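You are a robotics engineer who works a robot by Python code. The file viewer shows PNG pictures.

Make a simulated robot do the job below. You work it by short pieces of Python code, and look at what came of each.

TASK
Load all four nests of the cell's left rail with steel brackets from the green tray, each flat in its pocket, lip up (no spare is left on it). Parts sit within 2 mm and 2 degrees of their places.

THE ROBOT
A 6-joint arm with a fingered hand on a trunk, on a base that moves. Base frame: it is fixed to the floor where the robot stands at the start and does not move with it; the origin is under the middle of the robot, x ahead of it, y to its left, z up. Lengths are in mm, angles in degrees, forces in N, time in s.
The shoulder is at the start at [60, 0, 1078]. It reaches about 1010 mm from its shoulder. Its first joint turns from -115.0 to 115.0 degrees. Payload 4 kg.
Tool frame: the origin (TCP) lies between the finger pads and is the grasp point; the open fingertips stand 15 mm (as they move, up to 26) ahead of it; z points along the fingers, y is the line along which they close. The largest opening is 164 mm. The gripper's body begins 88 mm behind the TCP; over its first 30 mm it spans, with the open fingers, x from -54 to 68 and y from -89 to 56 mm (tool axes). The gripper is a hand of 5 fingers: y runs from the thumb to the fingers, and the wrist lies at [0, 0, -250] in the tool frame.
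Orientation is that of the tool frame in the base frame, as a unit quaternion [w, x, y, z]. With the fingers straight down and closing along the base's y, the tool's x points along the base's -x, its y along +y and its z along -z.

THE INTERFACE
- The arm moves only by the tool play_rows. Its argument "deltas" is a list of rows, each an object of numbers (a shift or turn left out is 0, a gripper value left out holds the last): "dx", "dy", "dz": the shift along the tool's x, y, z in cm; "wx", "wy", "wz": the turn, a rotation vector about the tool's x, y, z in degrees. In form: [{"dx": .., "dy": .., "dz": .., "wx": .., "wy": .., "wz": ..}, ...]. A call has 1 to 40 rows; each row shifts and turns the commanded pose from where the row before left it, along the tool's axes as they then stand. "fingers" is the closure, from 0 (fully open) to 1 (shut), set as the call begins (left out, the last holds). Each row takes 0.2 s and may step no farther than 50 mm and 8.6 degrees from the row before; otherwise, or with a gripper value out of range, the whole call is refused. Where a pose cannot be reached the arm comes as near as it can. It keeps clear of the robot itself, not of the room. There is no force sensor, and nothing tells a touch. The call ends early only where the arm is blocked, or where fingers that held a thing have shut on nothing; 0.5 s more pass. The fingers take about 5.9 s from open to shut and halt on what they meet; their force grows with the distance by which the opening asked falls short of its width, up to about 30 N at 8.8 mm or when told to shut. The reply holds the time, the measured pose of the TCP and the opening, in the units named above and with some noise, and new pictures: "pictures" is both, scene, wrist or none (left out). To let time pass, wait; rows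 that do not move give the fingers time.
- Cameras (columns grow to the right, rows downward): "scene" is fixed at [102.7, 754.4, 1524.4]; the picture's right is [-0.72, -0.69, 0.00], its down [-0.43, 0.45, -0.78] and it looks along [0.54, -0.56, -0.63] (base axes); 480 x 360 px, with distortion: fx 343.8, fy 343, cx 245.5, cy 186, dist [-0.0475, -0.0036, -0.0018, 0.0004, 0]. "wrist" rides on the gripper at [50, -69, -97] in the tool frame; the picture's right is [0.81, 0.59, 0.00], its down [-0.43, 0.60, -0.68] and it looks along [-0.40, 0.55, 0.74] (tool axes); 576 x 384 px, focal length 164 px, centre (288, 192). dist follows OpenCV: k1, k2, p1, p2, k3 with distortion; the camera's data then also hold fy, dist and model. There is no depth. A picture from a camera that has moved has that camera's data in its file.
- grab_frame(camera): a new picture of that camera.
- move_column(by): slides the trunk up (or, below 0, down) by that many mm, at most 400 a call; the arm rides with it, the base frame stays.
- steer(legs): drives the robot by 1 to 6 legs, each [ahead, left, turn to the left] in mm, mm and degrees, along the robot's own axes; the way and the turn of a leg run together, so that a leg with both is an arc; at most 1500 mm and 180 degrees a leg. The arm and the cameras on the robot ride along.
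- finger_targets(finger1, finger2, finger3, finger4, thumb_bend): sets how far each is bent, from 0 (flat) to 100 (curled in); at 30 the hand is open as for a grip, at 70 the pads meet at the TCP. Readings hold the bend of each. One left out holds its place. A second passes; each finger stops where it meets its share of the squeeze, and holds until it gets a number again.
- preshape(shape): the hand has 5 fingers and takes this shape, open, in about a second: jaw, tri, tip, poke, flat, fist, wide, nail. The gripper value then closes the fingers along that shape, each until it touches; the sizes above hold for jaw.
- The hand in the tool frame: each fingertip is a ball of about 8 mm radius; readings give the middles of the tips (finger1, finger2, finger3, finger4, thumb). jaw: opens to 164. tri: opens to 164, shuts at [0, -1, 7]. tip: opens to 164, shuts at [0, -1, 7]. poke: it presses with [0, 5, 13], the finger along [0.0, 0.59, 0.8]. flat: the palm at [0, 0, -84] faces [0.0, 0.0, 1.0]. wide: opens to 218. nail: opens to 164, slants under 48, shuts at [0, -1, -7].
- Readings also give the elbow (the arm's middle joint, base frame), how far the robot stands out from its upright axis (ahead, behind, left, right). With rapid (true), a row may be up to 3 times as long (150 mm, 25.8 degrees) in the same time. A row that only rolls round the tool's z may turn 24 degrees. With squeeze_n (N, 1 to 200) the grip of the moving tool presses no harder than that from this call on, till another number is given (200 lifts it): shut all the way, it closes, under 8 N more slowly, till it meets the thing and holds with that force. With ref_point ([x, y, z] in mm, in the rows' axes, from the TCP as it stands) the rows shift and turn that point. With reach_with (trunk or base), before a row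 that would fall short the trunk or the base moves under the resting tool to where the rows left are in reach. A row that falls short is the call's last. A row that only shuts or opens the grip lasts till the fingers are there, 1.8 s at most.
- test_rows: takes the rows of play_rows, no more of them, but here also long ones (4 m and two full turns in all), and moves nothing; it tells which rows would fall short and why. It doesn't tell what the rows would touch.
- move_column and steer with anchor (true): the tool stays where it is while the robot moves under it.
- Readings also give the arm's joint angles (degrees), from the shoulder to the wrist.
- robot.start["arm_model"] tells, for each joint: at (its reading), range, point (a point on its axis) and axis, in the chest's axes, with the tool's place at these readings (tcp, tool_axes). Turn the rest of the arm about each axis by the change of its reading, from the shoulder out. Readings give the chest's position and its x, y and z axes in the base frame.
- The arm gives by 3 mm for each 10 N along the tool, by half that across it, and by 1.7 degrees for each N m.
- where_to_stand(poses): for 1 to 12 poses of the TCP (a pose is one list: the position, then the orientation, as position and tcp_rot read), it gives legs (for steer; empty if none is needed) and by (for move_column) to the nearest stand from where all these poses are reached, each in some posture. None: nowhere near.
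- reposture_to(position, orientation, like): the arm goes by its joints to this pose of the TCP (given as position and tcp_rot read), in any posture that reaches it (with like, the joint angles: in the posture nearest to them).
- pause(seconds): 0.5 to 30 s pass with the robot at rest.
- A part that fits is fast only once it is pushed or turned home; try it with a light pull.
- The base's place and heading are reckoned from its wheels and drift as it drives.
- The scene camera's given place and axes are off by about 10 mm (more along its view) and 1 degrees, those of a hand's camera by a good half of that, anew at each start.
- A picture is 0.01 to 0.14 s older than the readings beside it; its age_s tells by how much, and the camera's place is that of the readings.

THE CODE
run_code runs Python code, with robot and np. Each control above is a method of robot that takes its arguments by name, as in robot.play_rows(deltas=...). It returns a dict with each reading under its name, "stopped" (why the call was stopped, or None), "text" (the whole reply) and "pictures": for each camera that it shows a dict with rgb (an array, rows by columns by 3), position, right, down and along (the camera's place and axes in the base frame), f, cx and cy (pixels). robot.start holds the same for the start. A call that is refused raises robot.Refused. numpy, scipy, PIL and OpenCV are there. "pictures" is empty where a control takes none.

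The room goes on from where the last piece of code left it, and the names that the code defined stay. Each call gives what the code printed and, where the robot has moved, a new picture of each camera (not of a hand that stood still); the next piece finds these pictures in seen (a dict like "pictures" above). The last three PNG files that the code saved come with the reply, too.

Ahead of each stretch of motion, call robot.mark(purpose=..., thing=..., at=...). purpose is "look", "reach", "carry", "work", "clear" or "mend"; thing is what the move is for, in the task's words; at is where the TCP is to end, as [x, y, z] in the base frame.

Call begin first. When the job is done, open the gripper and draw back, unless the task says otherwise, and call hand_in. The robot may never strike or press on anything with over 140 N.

Request:
begin()

```text
The code runs in /workdir/runs/start0.
t: 0.0
position: [469.6, -218.0, 1148.8]
tcp_rot: [0.0, 0.0, 1.0, -0.001]
grip_width: 163.9
shape: jaw
bend: [30.0, 30.0, 30.0, 30.0, 30.0]
fingertips: [[84.3, -28.5, 7.0], [52.8, 73.0, 6.9], [-52.9, 72.8, 6.7], [-84.8, -28.3, 6.9], [0.0, -90.9, 6.6]]
joint angles: [28.0, 3.3, 0.0, 96.3, 0.0, 80.4, -118.0]
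elbow: [112.0, -28.5, 1426.3]
trunk travel left (down, up): [-606.0, 384.0]
robot x, y, heading: [0.2, 2.0, -0.1]
stands out: [567.0, 308.0, 308.0, 317.0]
chest position: [1.5, 0.5, 1076.5]
chest axes: [[1.0, 0.0, -0.0008], [0.0, 1.0, -0.0002], [0.0008, 0.0002, 1.0]]
at 0 s; pictures: scene, wrist
```

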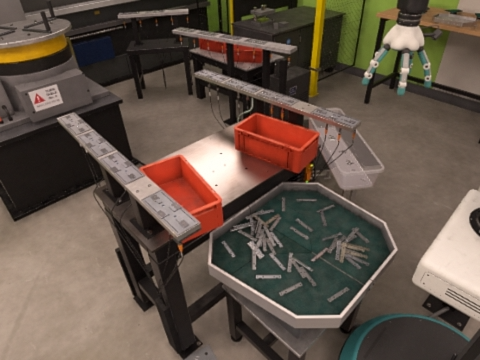

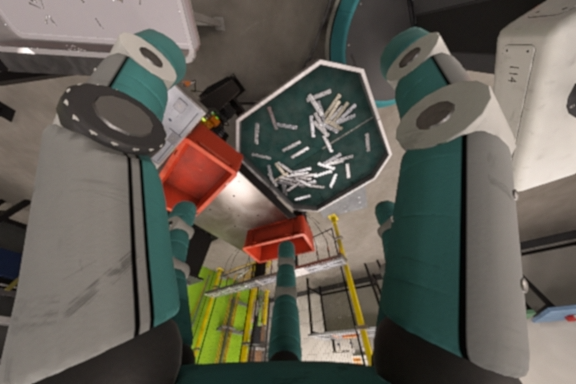

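```python
from PIL import Image
import cv2
s=robot.start
print(s.keys())
for k,v in s.items():
    if k not in('pictures',): print(k,v)
for c,p in s['pictures'].items():
    print(c,{k:v for k,v in p.items() if k!='rgb'})
sc=s['pictures']['scene']['rgb']
Image.fromarray(sc).resize((1440,1080),Image.LANCZOS).save('a.png')
Image.fromarray(s['pictures']['wrist']['rgb']).resize((1728,1152),Image.LANCZOS).save('b.png')
```

```text
dict_keys(['stopped', 'text', 't', 'position', 'tcp_rot', 'grip_width', 'shape', 'bend', 'fingertips', 'joint angles', 'elbow', 'trunk travel left (down, up)', 'robot x, y, heading', 'stands out', 'chest position', 'chest axes', 'pictures', 'arm_model'])
stopped None
text t: 0.0
position: [469.6, -218.0, 1148.8]
tcp_rot: [0.0, 0.0, 1.0, -0.001]
grip_width: 163.9
shape: jaw
bend: [30.0, 30.0, 30.0, 30.0, 30.0]
fingertips: [[84.3, -28.5, 7.0], [52.8, 73.0, 6.9], [-52.9, 72.8, 6.7], [-84.8, -28.3, 6.9], [0.0, -90.9, 6.6]]
joint angles: [28.0, 3.3, 0.0, 96.3, 0.0, 80.4, -118.0]
elbow: [112.0, -28.5, 1426.3]
trunk travel left (down, up): [-606.0, 384.0]
robot x, y, heading: [0.2, 2.0, -0.1]
stands out: [567.0, 308.0, 308.0, 317.0]
chest position: [1.5, 0.5, 1076.5]
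chest axes: [[1.0, 0.0, -0.0008], [0.0, 1.0, -0.0002], [0.0008, 0.0002, 1.0]]
t 0.0
position [469.6, -218.0, 1148.8]
tcp_rot [0.0, 0.0, 1.0, -0.001]
grip_width 163.9
shape jaw
bend [30.0, 30.0, 30.0, 30.0, 30.0]
fingertips [[84.3, -28.5, 7.0], [52.8, 73.0, 6.9], [-52.9, 72.8, 6.7], [-84.8, -28.3, 6.9], [0.0, -90.9, 6.6]]
joint angles [28.0, 3.3, 0.0, 96.3, 0.0, 80.4, -118.0]
elbow [112.0, -28.5, 1426.3]
trunk travel left (down, up) [-606.0, 384.0]
robot x, y, heading [0.2, 2.0, -0.1]
stands out [567.0, 308.0, 308.0, 317.0]
chest position [1.5, 0.5, 1076.5]
chest axes [[1.0, 0.0, -0.0008], [0.0, 1.0, -0.0002], [0.0008, 0.0002, 1.0]]
arm_model {'at': [28.03, 3.3, 0.0, 96.32, -0.01, 80.37, -118.03], 'range': [[-112.0, 112.0], [-18.0, 155.0], [0.0, 0.0], [2.0, 147.0], [-164.0, 164.0], [-81.0, 81.0], [-172.0, 172.0]], 'point': [[59.2, -0.2, -99.6], [59.1, -0.2, 0.4], [64.4, -3.1, 106.0], [111.1, -28.2, 350.3], [229.4, -91.2, 367.2], [468.6, -218.5, 321.4], [468.7, -218.5, 251.4]], 'axis': [[0.0008, 0.0002, -1.0], [0.47, 0.8827, 0.0006], [0.0, 0.0, 0.0], [0.47, 0.8827, 0.0006], [0.8704, -0.4633, -0.1666], [0.47, 0.8827, 0.0004], [0.0007, 0.0001, -1.0]], 'slides': [False, False, False, False, False, False, False], 'tcp': [468.8, -218.5, 71.4], 'tool_axes': [[-1.0, 0.0, -0.0007], [0.0, 1.0, 0.0001], [0.0007, 0.0001, -1.0]]}
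scene {'position': array([ 102.7,  754.4, 1524.4]), 'right': array([-0.7234, -0.6904,  0.    ]), 'down': array([-0.4332,  0.4538, -0.7787]), 'along': array([ 0.5377, -0.5633, -0.6274]), 'f': 343.8, 'cx': 245.5, 'cy': 186.0, 'fy': 343.0, 'dist': array([-0.0475, -0.0036, -0.0018,  0.0004,  0.    ]), 'model': 'radial', 'age_s': 0.025}
wrist {'position': array([ 420.7, -288.1, 1246.5]), 'right': array([-8.095e-01,  5.871e-01,  8.000e-04]), 'down': array([0.4324, 0.5952, 0.6773]), 'along': array([ 0.3972,  0.5487, -0.7357]), 'f': 164.1, 'cx': 288.0, 'cy': 192.0, 'age_s': 0.024}
at 0 s; pictures: a.png, b.png
```

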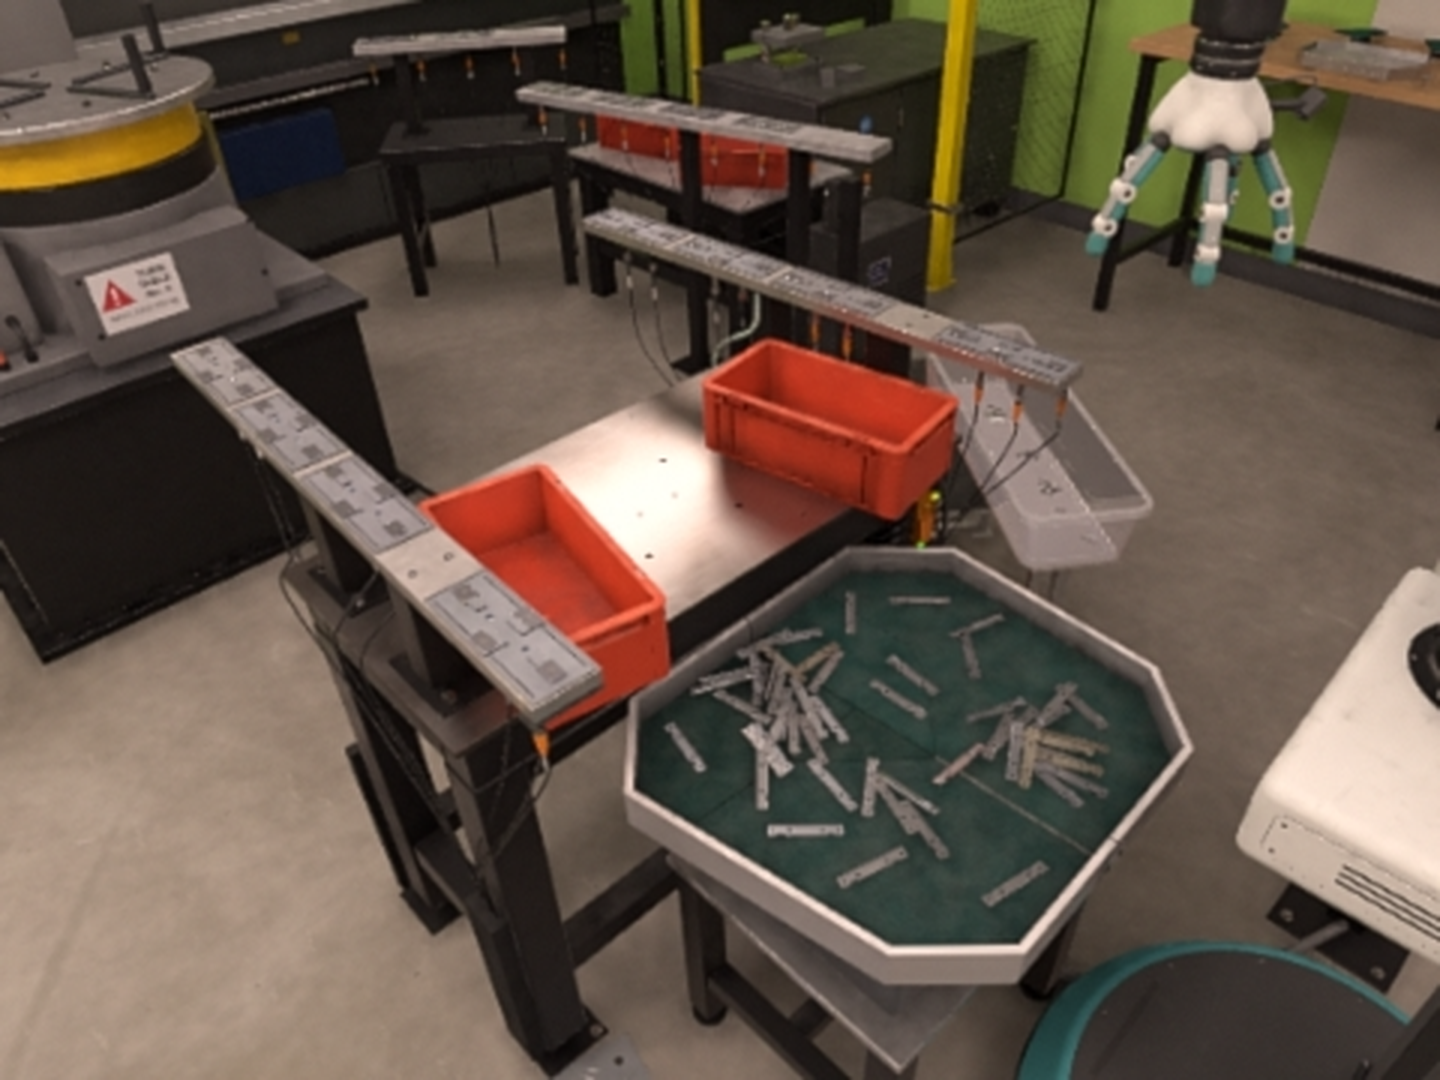

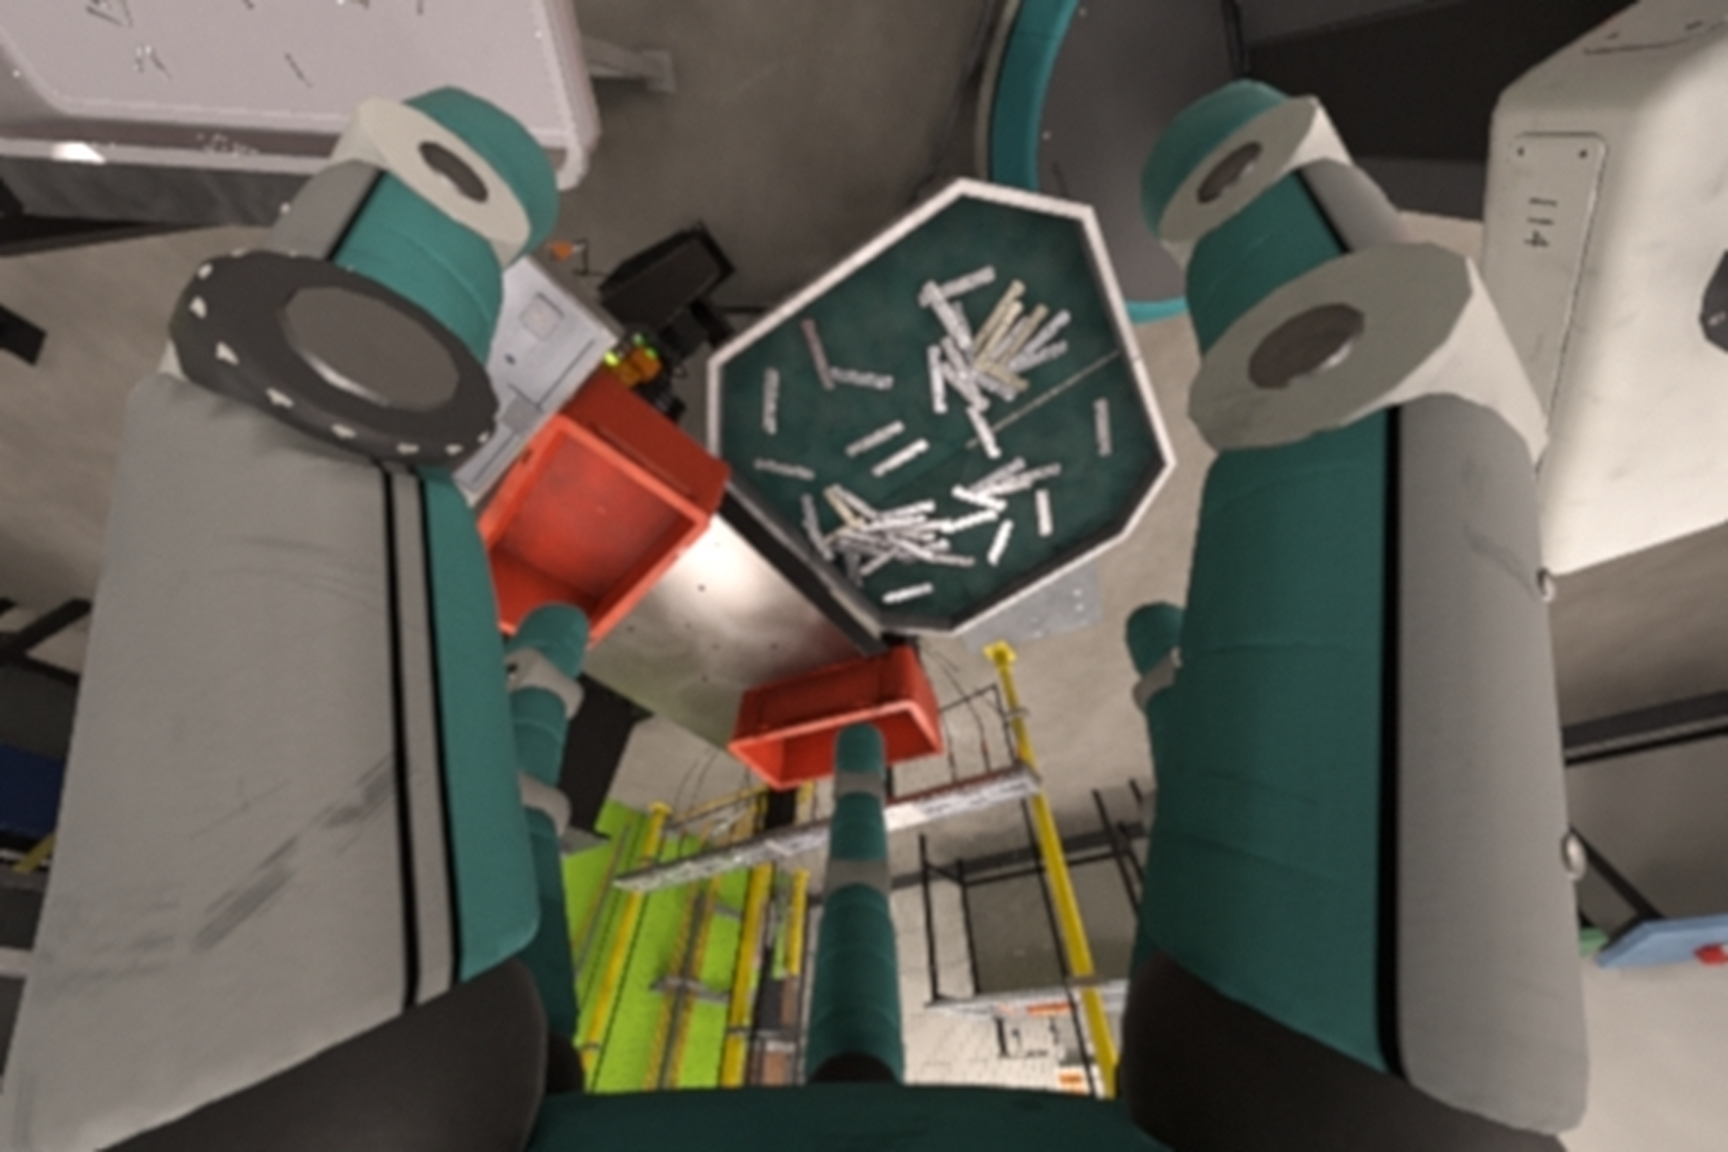

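```python
import time
def avg(cam,n=8):
    fr=[robot.grab_frame(camera=cam) for _ in range(n)]
    ps=[f['pictures'][cam] for f in fr]
    p=dict(ps[-1]); p['rgb']=np.mean([q['rgb'].astype(float) for q in ps],0)
    for k in('position','right','down','along'): p[k]=np.mean([q[k] for q in ps],0)
    return p
f=robot.grab_frame(camera='scene'); print(f.keys(), f['text'])
S0=avg('scene',12); W0=avg('wrist',12)
def crop(p,x0,y0,x1,y1,k,name,gain=1,interp=cv2.INTER_CUBIC,grid=0):
    im=np.clip(p['rgb'][y0:y1,x0:x1]*gain,0,255).astype(np.float32)
    im=np.clip(cv2.resize(im,None,fx=k,fy=k,interpolation=interp),0,255).astype(np.uint8).copy()
    if grid:
        for x in range((x0//grid+1)*grid,x1,grid):
            X=int((x-x0+.5)*k); cv2.line(im,(X,0),(X,8),(255,255,0),1); cv2.putText(im,str(x),(X-12,20),0,0.4,(255,255,0),1)
        for y in range((y0//grid+1)*grid,y1,grid):
            Y=int((y-y0+.5)*k); cv2.line(im,(0,Y),(8,Y),(255,255,0),1); cv2.putText(im,str(y),(10,Y+4),0,0.4,(255,255,0),1)
    Image.fromarray(im).save(name)
crop(S0,45,100,215,255,7,'a.png',grid=10)
crop(S0,200,170,405,335,7,'b.png',grid=10)
crop(W0,225,50,400,220,7,'c.png',grid=10)
```

```text
dict_keys(['stopped', 'text', 'taken', 'pictures']) taken
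at 0 s; pictures: a.png, b.png, c.png
```

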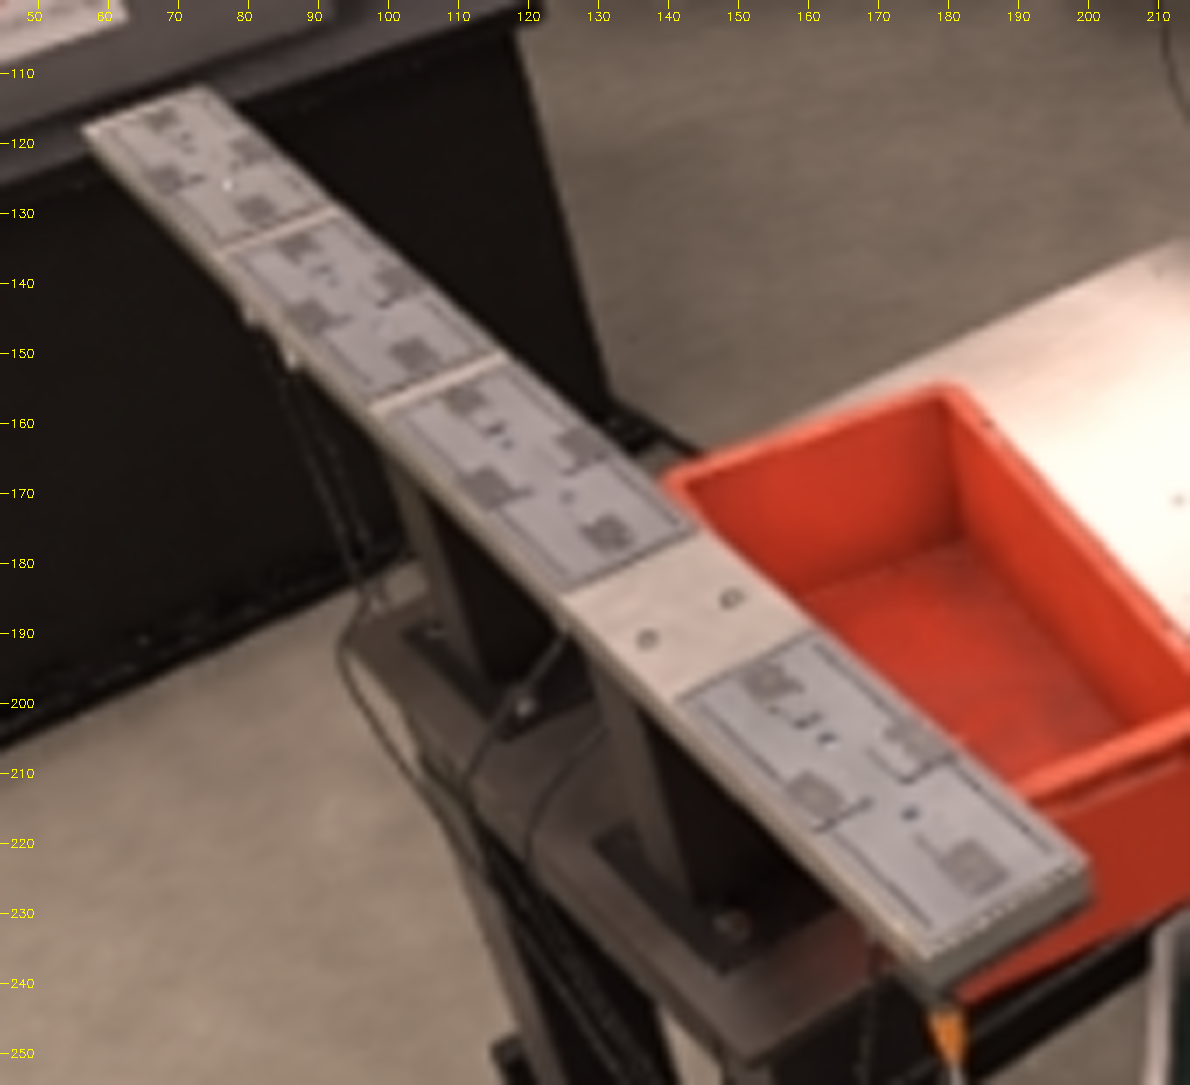

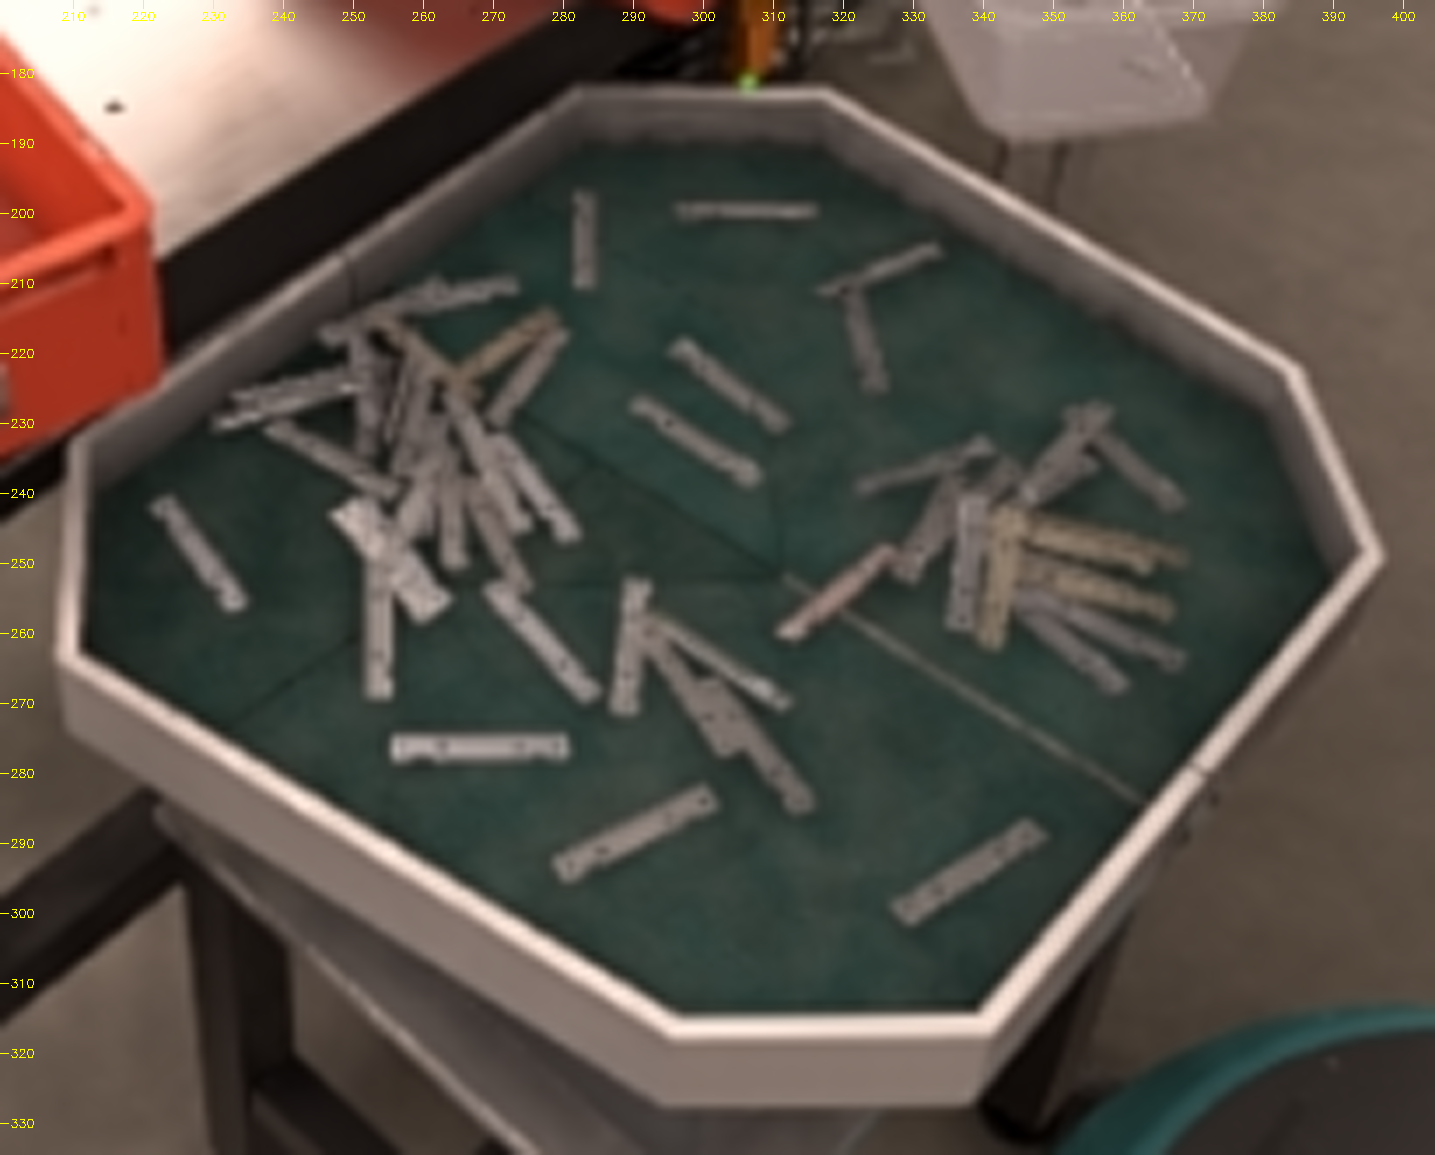

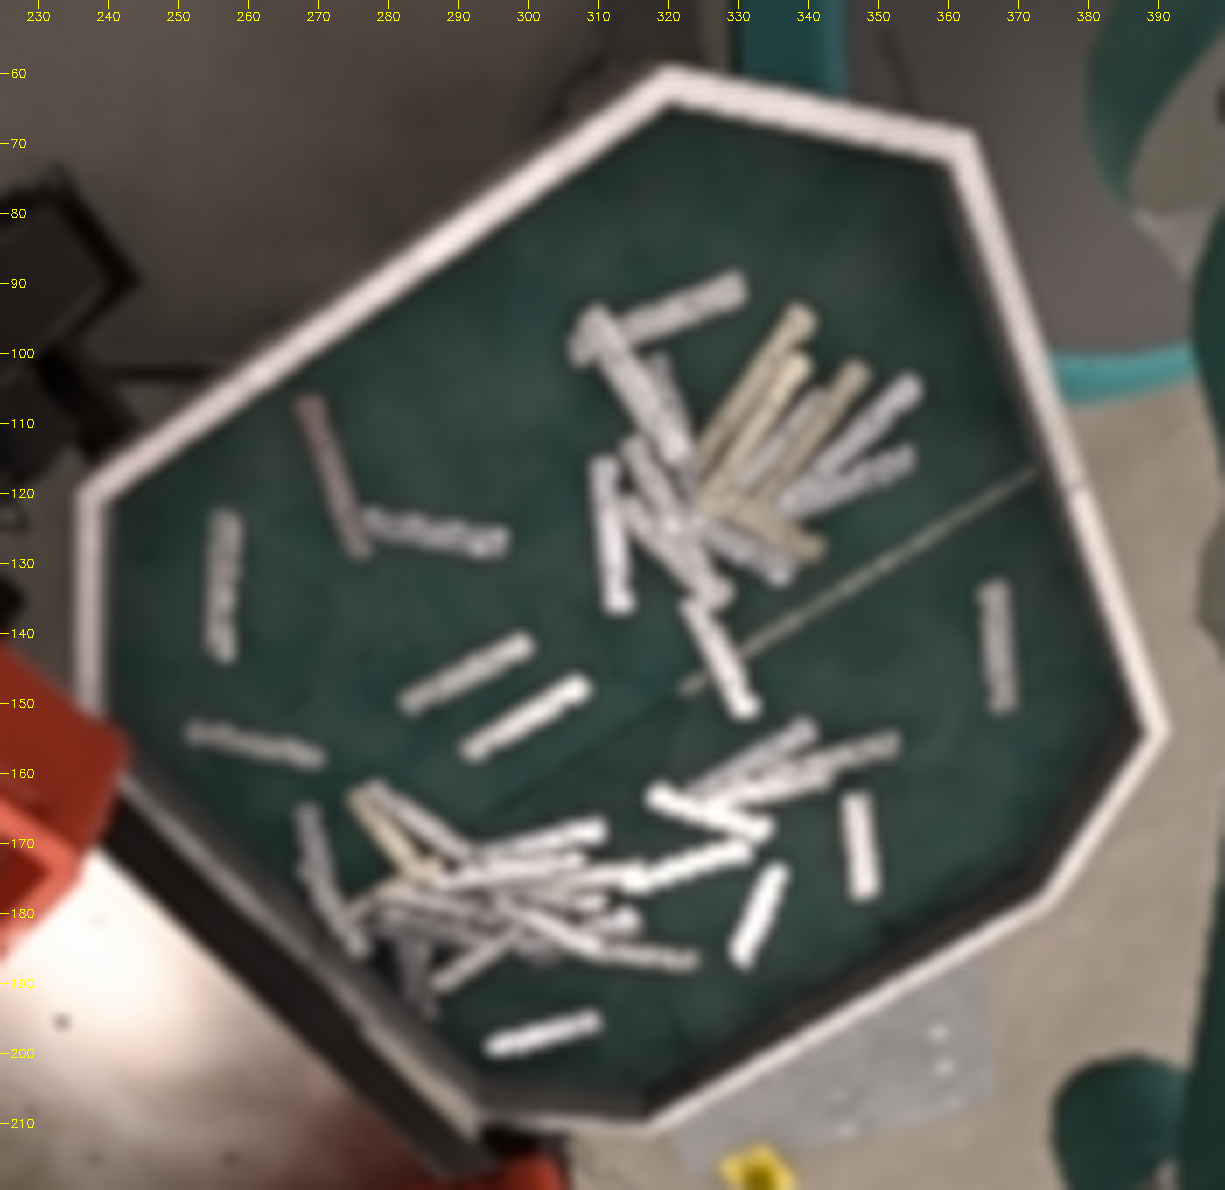

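```python
from scipy.spatial.transform import Rotation as Rot
from scipy.optimize import least_squares
np.set_printoptions(precision=2,suppress=True)
def KD(p):
    K=np.array([[p['f'],0,p['cx']],[0,p.get('fy',p['f']),p['cy']],[0,0,1.]])
    return K,np.array(p.get('dist',np.zeros(5)),float)
def Rc(p): return np.array([p['right'],p['down'],p['along']],float)
def ray(p,u,v):
    K,D=KD(p)
    n=cv2.undistortPoints(np.array([[[u,v]]],float),K,D)[0,0]
    d=Rc(p).T@np.array([n[0],n[1],1]); return np.array(p['position'],float),d/np.linalg.norm(d)
def onz(p,u,v,z):
    o,d=ray(p,u,v); return o+d*(z-o[2])/d[2]
def proj(p,X):
    X=np.atleast_2d(np.array(X,float)); K,D=KD(p)
    c=(X-p['position'])@Rc(p).T
    x=c[:,0]/c[:,2]; y=c[:,1]/c[:,2]; r2=x*x+y*y
    k=1+D[0]*r2+D[1]*r2**2+D[4]*r2**3
    xd=x*k+2*D[2]*x*y+D[3]*(r2+2*x*x); yd=y*k+D[2]*(r2+2*y*y)+2*D[3]*x*y
    return np.c_[K[0,0]*xd+K[0,2],K[1,1]*yd+K[1,2]]
def tri(obs):
    A=np.zeros((3,3));b=np.zeros(3);rs=[ray(*o) for o in obs]
    for o,d in rs:
        M=np.eye(3)-np.outer(d,d);A+=M;b+=M@o
    X=np.linalg.solve(A,b)
    return X,[round(float(np.linalg.norm(np.cross(X-o,d))),1) for o,d in rs]
def sp(X,Y): return (200+X/7-.5,170+Y/7-.5)
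def wp(X,Y): return (225+X/7-.5,50+Y/7-.5)
pairs={'rimA':((578,93),(88,745)),'rimB':((825,95),(90,495)),'rimC':((1293,372),(668,85)),'rimD':((1372,553),(962,147)),'rimE':((985,1025),(1155,733)),'rimF':((675,1025),(1045,903)),'rimG':((68,657),(648,1125)),
'b1':((968,872),(997,647)),'b2':((636,834),(860,846)),'b3':((480,746),(758,916)),'b4':((198,553),(543,1034)),'b5':((697,440),(525,718)),'b6':((730,385),(467,673)),'b7':((585,240),(255,745)),'b8':((746,210),(225,586))}
for k,(a,b) in pairs.items():
    print(k,*tri([(S0,*sp(*a)),(W0,*wp(*b))]))
crop(W0,190,230,370,320,8,'a.png',grid=10)
crop(W0,140,70,230,180,8,'b.png',grid=10)
crop(S0,185,60,370,150,8,'c.png',grid=10)
```

```text
rimA [ 763.59 -137.74  668.68] [15.7, 15.7]
rimB [ 658.68 -231.13  669.66] [16.5, 16.5]
rimC [ 356.95 -205.13  661.1 ] [16.6, 16.6]
rimD [ 270.79 -115.85  662.33] [14.4, 14.4]
rimE [274.17 216.41 661.85] [13.8, 13.8]
rimF [362.45 299.63 665.02] [13.7, 13.7]
rimG [672.06 337.55 663.41] [13.9, 13.9]
b1 [325.55 135.68 626.02] [14.0, 14.0]
b2 [442.22 217.84 628.39] [14.5, 14.5]
b3 [521.04 229.49 630.81] [14.2, 14.2]
b4 [697.05 235.49 631.56] [16.1, 16.1]
b5 [565.41  10.51 631.94] [15.6, 15.6]
b6 [576.54 -33.04 632.16] [15.6, 15.6]
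b7 [703.53 -70.76 634.6 ] [16.7, 16.7]
b8 [ 652.18 -152.06  634.38] [15.8, 15.8]
at 0 s; pictures: a.png, b.png, c.png
```

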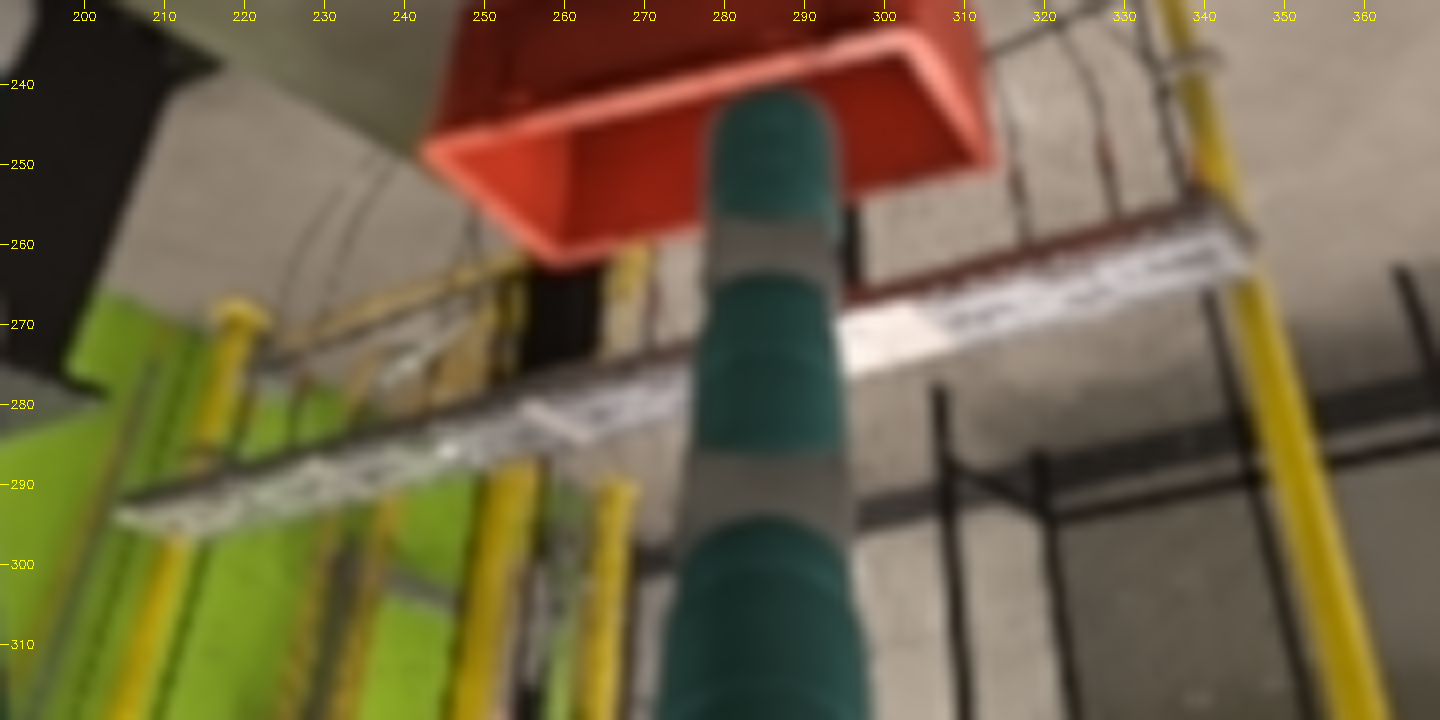

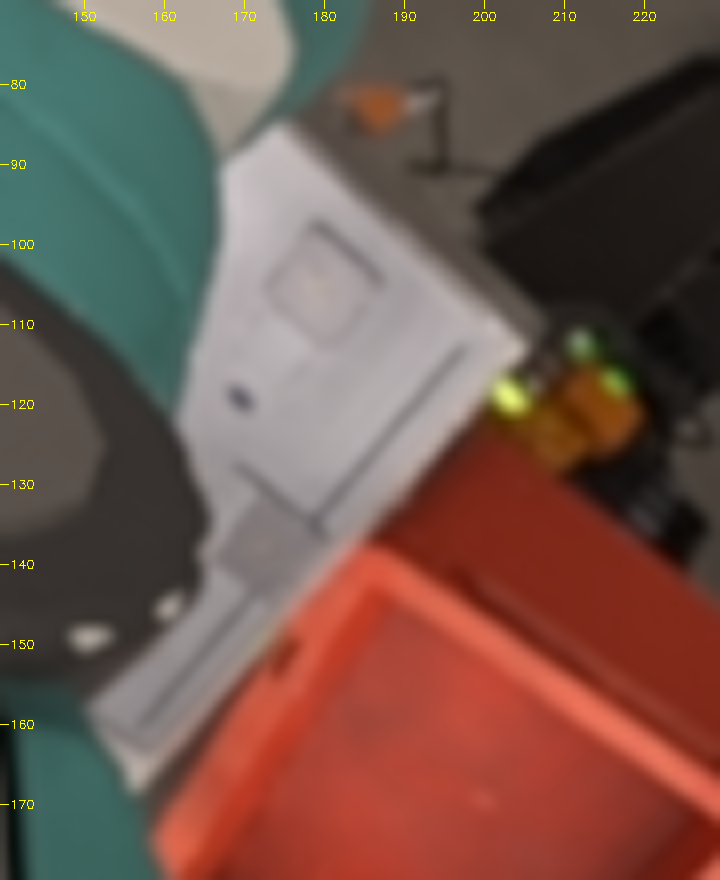

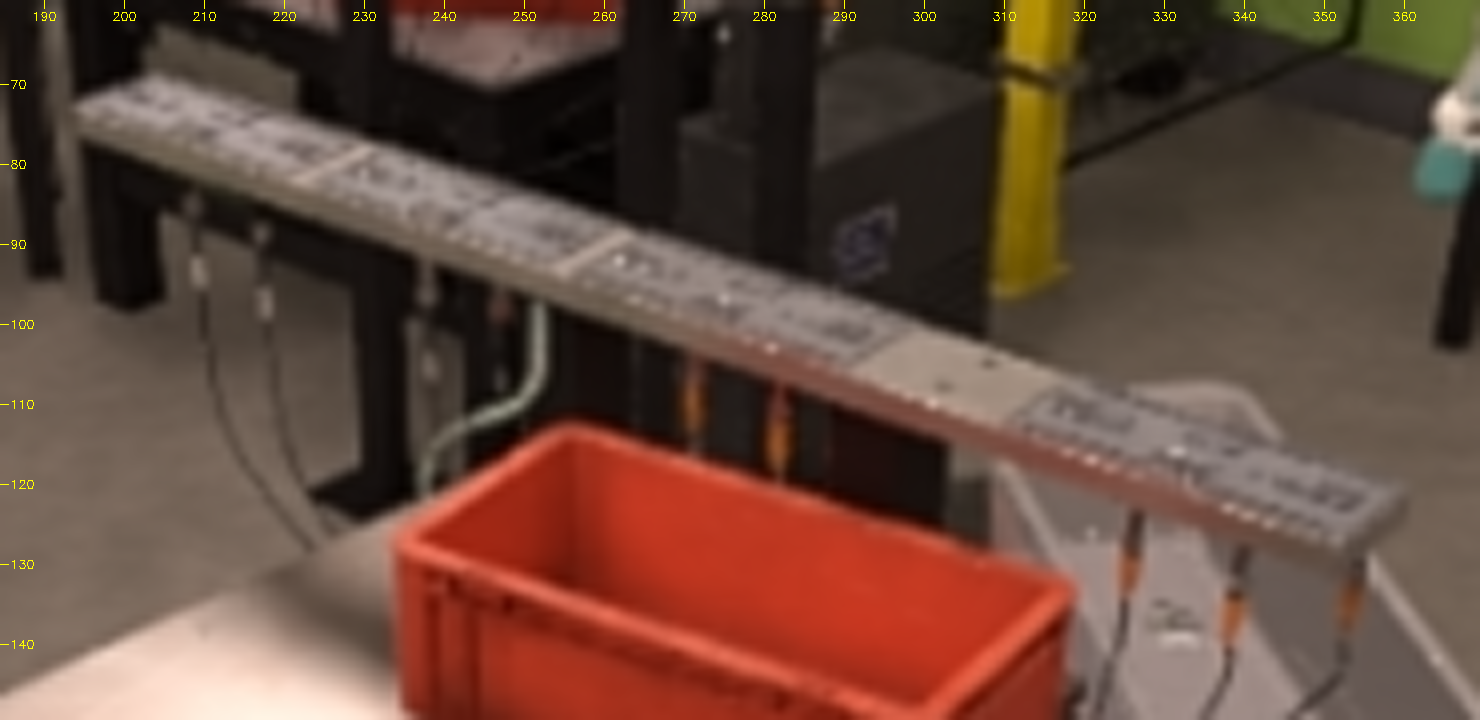

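```python
def a_(X,Y): return (45+X/7-.5,100+Y/7-.5)
def w_(X,Y): return (190+X/8-.5,230+Y/8-.5)
rp={'nearR':((1090,868),(1222,228)),'nearL':((930,963),(1252,268)),'farR':((205,85),(115,515)),'farL':((82,128),(180,540)),'gapR':((815,625),(915,308)),'gapL':((678,698),(955,345))}
for k,(a,b) in rp.items(): print(k,*tri([(S0,*a_(*a)),(W0,*w_(*b))]))
def c_(X,Y): return (185+X/8-.5,60+Y/8-.5)
def b_(X,Y): return (140+X/8-.5,70+Y/8-.5)
for a,b in [((1403,487),(280,122)),((1342,537),(528,345))]: print(*tri([(S0,*c_(*a)),(W0,*b_(*b))]))
r=robot.start
def Rq(q): return Rot.from_quat([q[1],q[2],q[3],q[0]]).as_matrix()
tips=np.array(r['fingertips'])@Rq(r['tcp_rot']).T+r['position']
print(proj(S0,tips))
crop(S0,350,0,450,110,9,'a.png',grid=10)
for k,(a,b) in {'b1':((897,913),(1040,830)),'b2':((558,872),(714,795)),'b3':((391,746),(570,746))}.items():
    A=onz(S0,*sp(*a),630);B=onz(S0,*sp(*b),630);print(k,A,B,np.linalg.norm(A-B))
```

```text
nearR [619.48 390.32 917.67] [14.1, 14.1]
nearL [628.66 456.17 912.5 ] [14.3, 14.3]
farR [1477.38  322.91  917.74] [19.7, 19.7]
farL [1490.42  391.71  915.02] [22.3, 22.3]
gapR [803.3  376.15 918.74] [13.0, 13.0]
gapL [811.75 437.55 915.84] [15.5, 15.5]
[ 589.9  -354.87  928.03] [11.4, 11.4]
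[ 588.61 -299.6   924.18] [10.9, 10.9]
[[417.9   87.28]
 [391.73  94.62]
 [356.83  83.62]
 [363.98  71.62]
 [398.95  73.47]]
b1 [322.04 173.23 630.  ] [299.45  95.54 630.  ] 80.90738131628834
b2 [439.08 255.88 630.  ] [414.16 178.22 630.  ] 81.55663326767569
b3 [535.03 256.74 630.  ] [476.87 201.46 630.  ] 80.2458956807355
at 0 s; pictures: a.png
```

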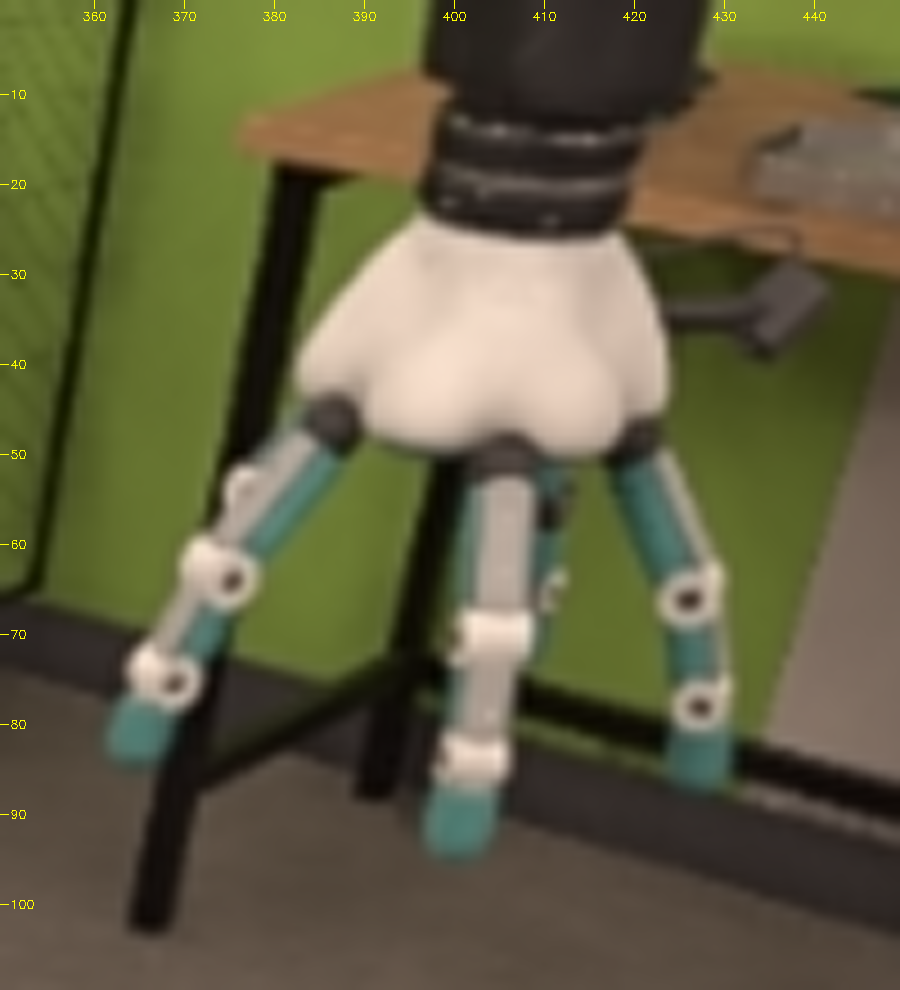

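```python
def adj(p,x):
    q=dict(p); R=Rot.from_rotvec(np.radians(x[3:6])).as_matrix()
    q['position']=np.array(p['position'])+x[:3]
    for k in('right','down','along'): q[k]=R@np.array(p[k])
    return q
corr=[(sp(*a),wp(*b)) for a,b in pairs.values()]+[(a_(*a),w_(*b)) for a,b in rp.values()]+[(c_(1403,487),b_(280,122)),(c_(1342,537),b_(528,345))]
def res(x):
    S=adj(S0,x[:6]);W=adj(W0,x[6:12]);o=[]
    for a,b in corr:
        X,_=tri([(S,*a),(W,*b)]);o+=list((proj(S,X)[0]-a)/.6)+list((proj(W,X)[0]-b)/.6)
    o+=list(((proj(S,tips[:3])-np.array([(427,84),(400.5,91),(364.7,81)]))/.7).ravel())
    return np.r_[o,x[:3]/10,x[3:6]/1,x[6:9]/5,x[9:12]/.6]
sol=least_squares(res,np.zeros(12));print(sol.x,sol.cost)
S1=adj(S0,sol.x[:6]);W1=adj(W0,sol.x[6:])
for k,(a,b) in zip(list(pairs)+list(rp)+['r1','r2'],corr): print(k,*tri([(S1,*a),(W1,*b)]))
def ortho(p,x0,x1,y0,y1,z,s,name=None,grid=100,gain=1):
    # picture up = +x, left = +y
    xs=np.arange(x1,x0,-s);ys=np.arange(y1,y0,-s)
    Y,X=np.meshgrid(ys,xs);P=np.c_[X.ravel(),Y.ravel(),np.full(X.size,z)]
    uv=proj(p,P).astype(np.float32)
    c=(P-p['position'])@Rc(p).T
    uv[(c[:,2]<1)|(np.hypot(c[:,0],c[:,1])>(1.1 if 'dist' in p else 3)*c[:,2])]=-10
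    im=cv2.remap(p['rgb'].astype(np.float32),uv[:,0].reshape(X.shape),uv[:,1].reshape(X.shape),cv2.INTER_CUBIC)
    im=np.clip(im*gain,0,255).astype(np.uint8).copy()
    if grid:
        for x in range(int(x0//grid+1)*grid,int(x1),grid):
            v=int(round((x1-x)/s));cv2.putText(im,str(x),(2,v+4),0,.4,(255,255,0),1)
            for y in range(int(y0//grid+1)*grid,int(y1),grid):
                cv2.circle(im,(int(round((y1-y)/s)),v),1,(255,255,0),-1)
        for y in range(int(y0//grid+1)*grid,int(y1),grid): cv2.putText(im,str(y),(int((y1-y)/s)-12,12),0,.4,(255,255,0),1)
    if name: Image.fromarray(im).save(name)
    return im
ortho(S1,-400,2400,-800,1800,0,2.5,'a.png',200);ortho(W1,-400,2400,-800,1800,0,2.5,'b.png',200)
ortho(S1,550,1550,200,600,915,.8,'c.png',50)
print(onz(W1,333,218,0),onz(W1,219,269,0))
```

```text
[ -0.48   3.69   0.94   0.99  -1.01   0.6    2.39   3.61 -10.37  -0.69
   0.38  -0.13] 9.199305520771338
rimA [ 790.96 -134.25  636.84] [0.5, 0.5]
rimB [ 682.6  -230.65  637.29] [1.1, 1.1]
rimC [ 370.13 -202.46  637.31] [0.4, 0.4]
rimD [ 282.45 -112.14  640.93] [1.1, 1.1]
rimE [285.08 222.91 639.17] [0.4, 0.4]
rimF [374.69 308.03 641.24] [0.1, 0.1]
rimG [692.07 350.44 637.31] [2.0, 2.0]
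b1 [337.61 142.07 602.3 ] [0.7, 0.7]
b2 [456.42 226.38 603.27] [0.4, 0.4]
b3 [537.11 239.06 605.02] [1.1, 1.1]
b4 [718.55 247.07 603.85] [0.1, 0.1]
b5 [583.4   17.22 604.77] [0.1, 0.1]
b6 [595.15 -27.08 604.35] [0.2, 0.2]
b7 [727.49 -65.39 603.81] [0.9, 0.9]
b8 [ 674.86 -148.98  603.02] [0.2, 0.2]
nearR [634.95 401.68 899.95] [1.2, 1.2]
nearL [644.67 468.56 894.2 ] [1.0, 1.0]
farR [1530.35  341.79  897.54] [0.1, 0.1]
farL [1544.27  412.93  894.67] [1.6, 1.6]
gapR [823.73 390.06 900.98] [1.5, 1.5]
gapL [832.77 452.55 897.67] [0.5, 0.5]
r1 [ 612.02 -358.99  900.8 ] [0.2, 0.2]
r2 [ 608.88 -299.81  899.37] [0.3, 0.3]
[ 889.59 1253.71    0.  ] [3112.84 1359.22    0.  ]
at 0 s; pictures: a.png, b.png, c.png
```

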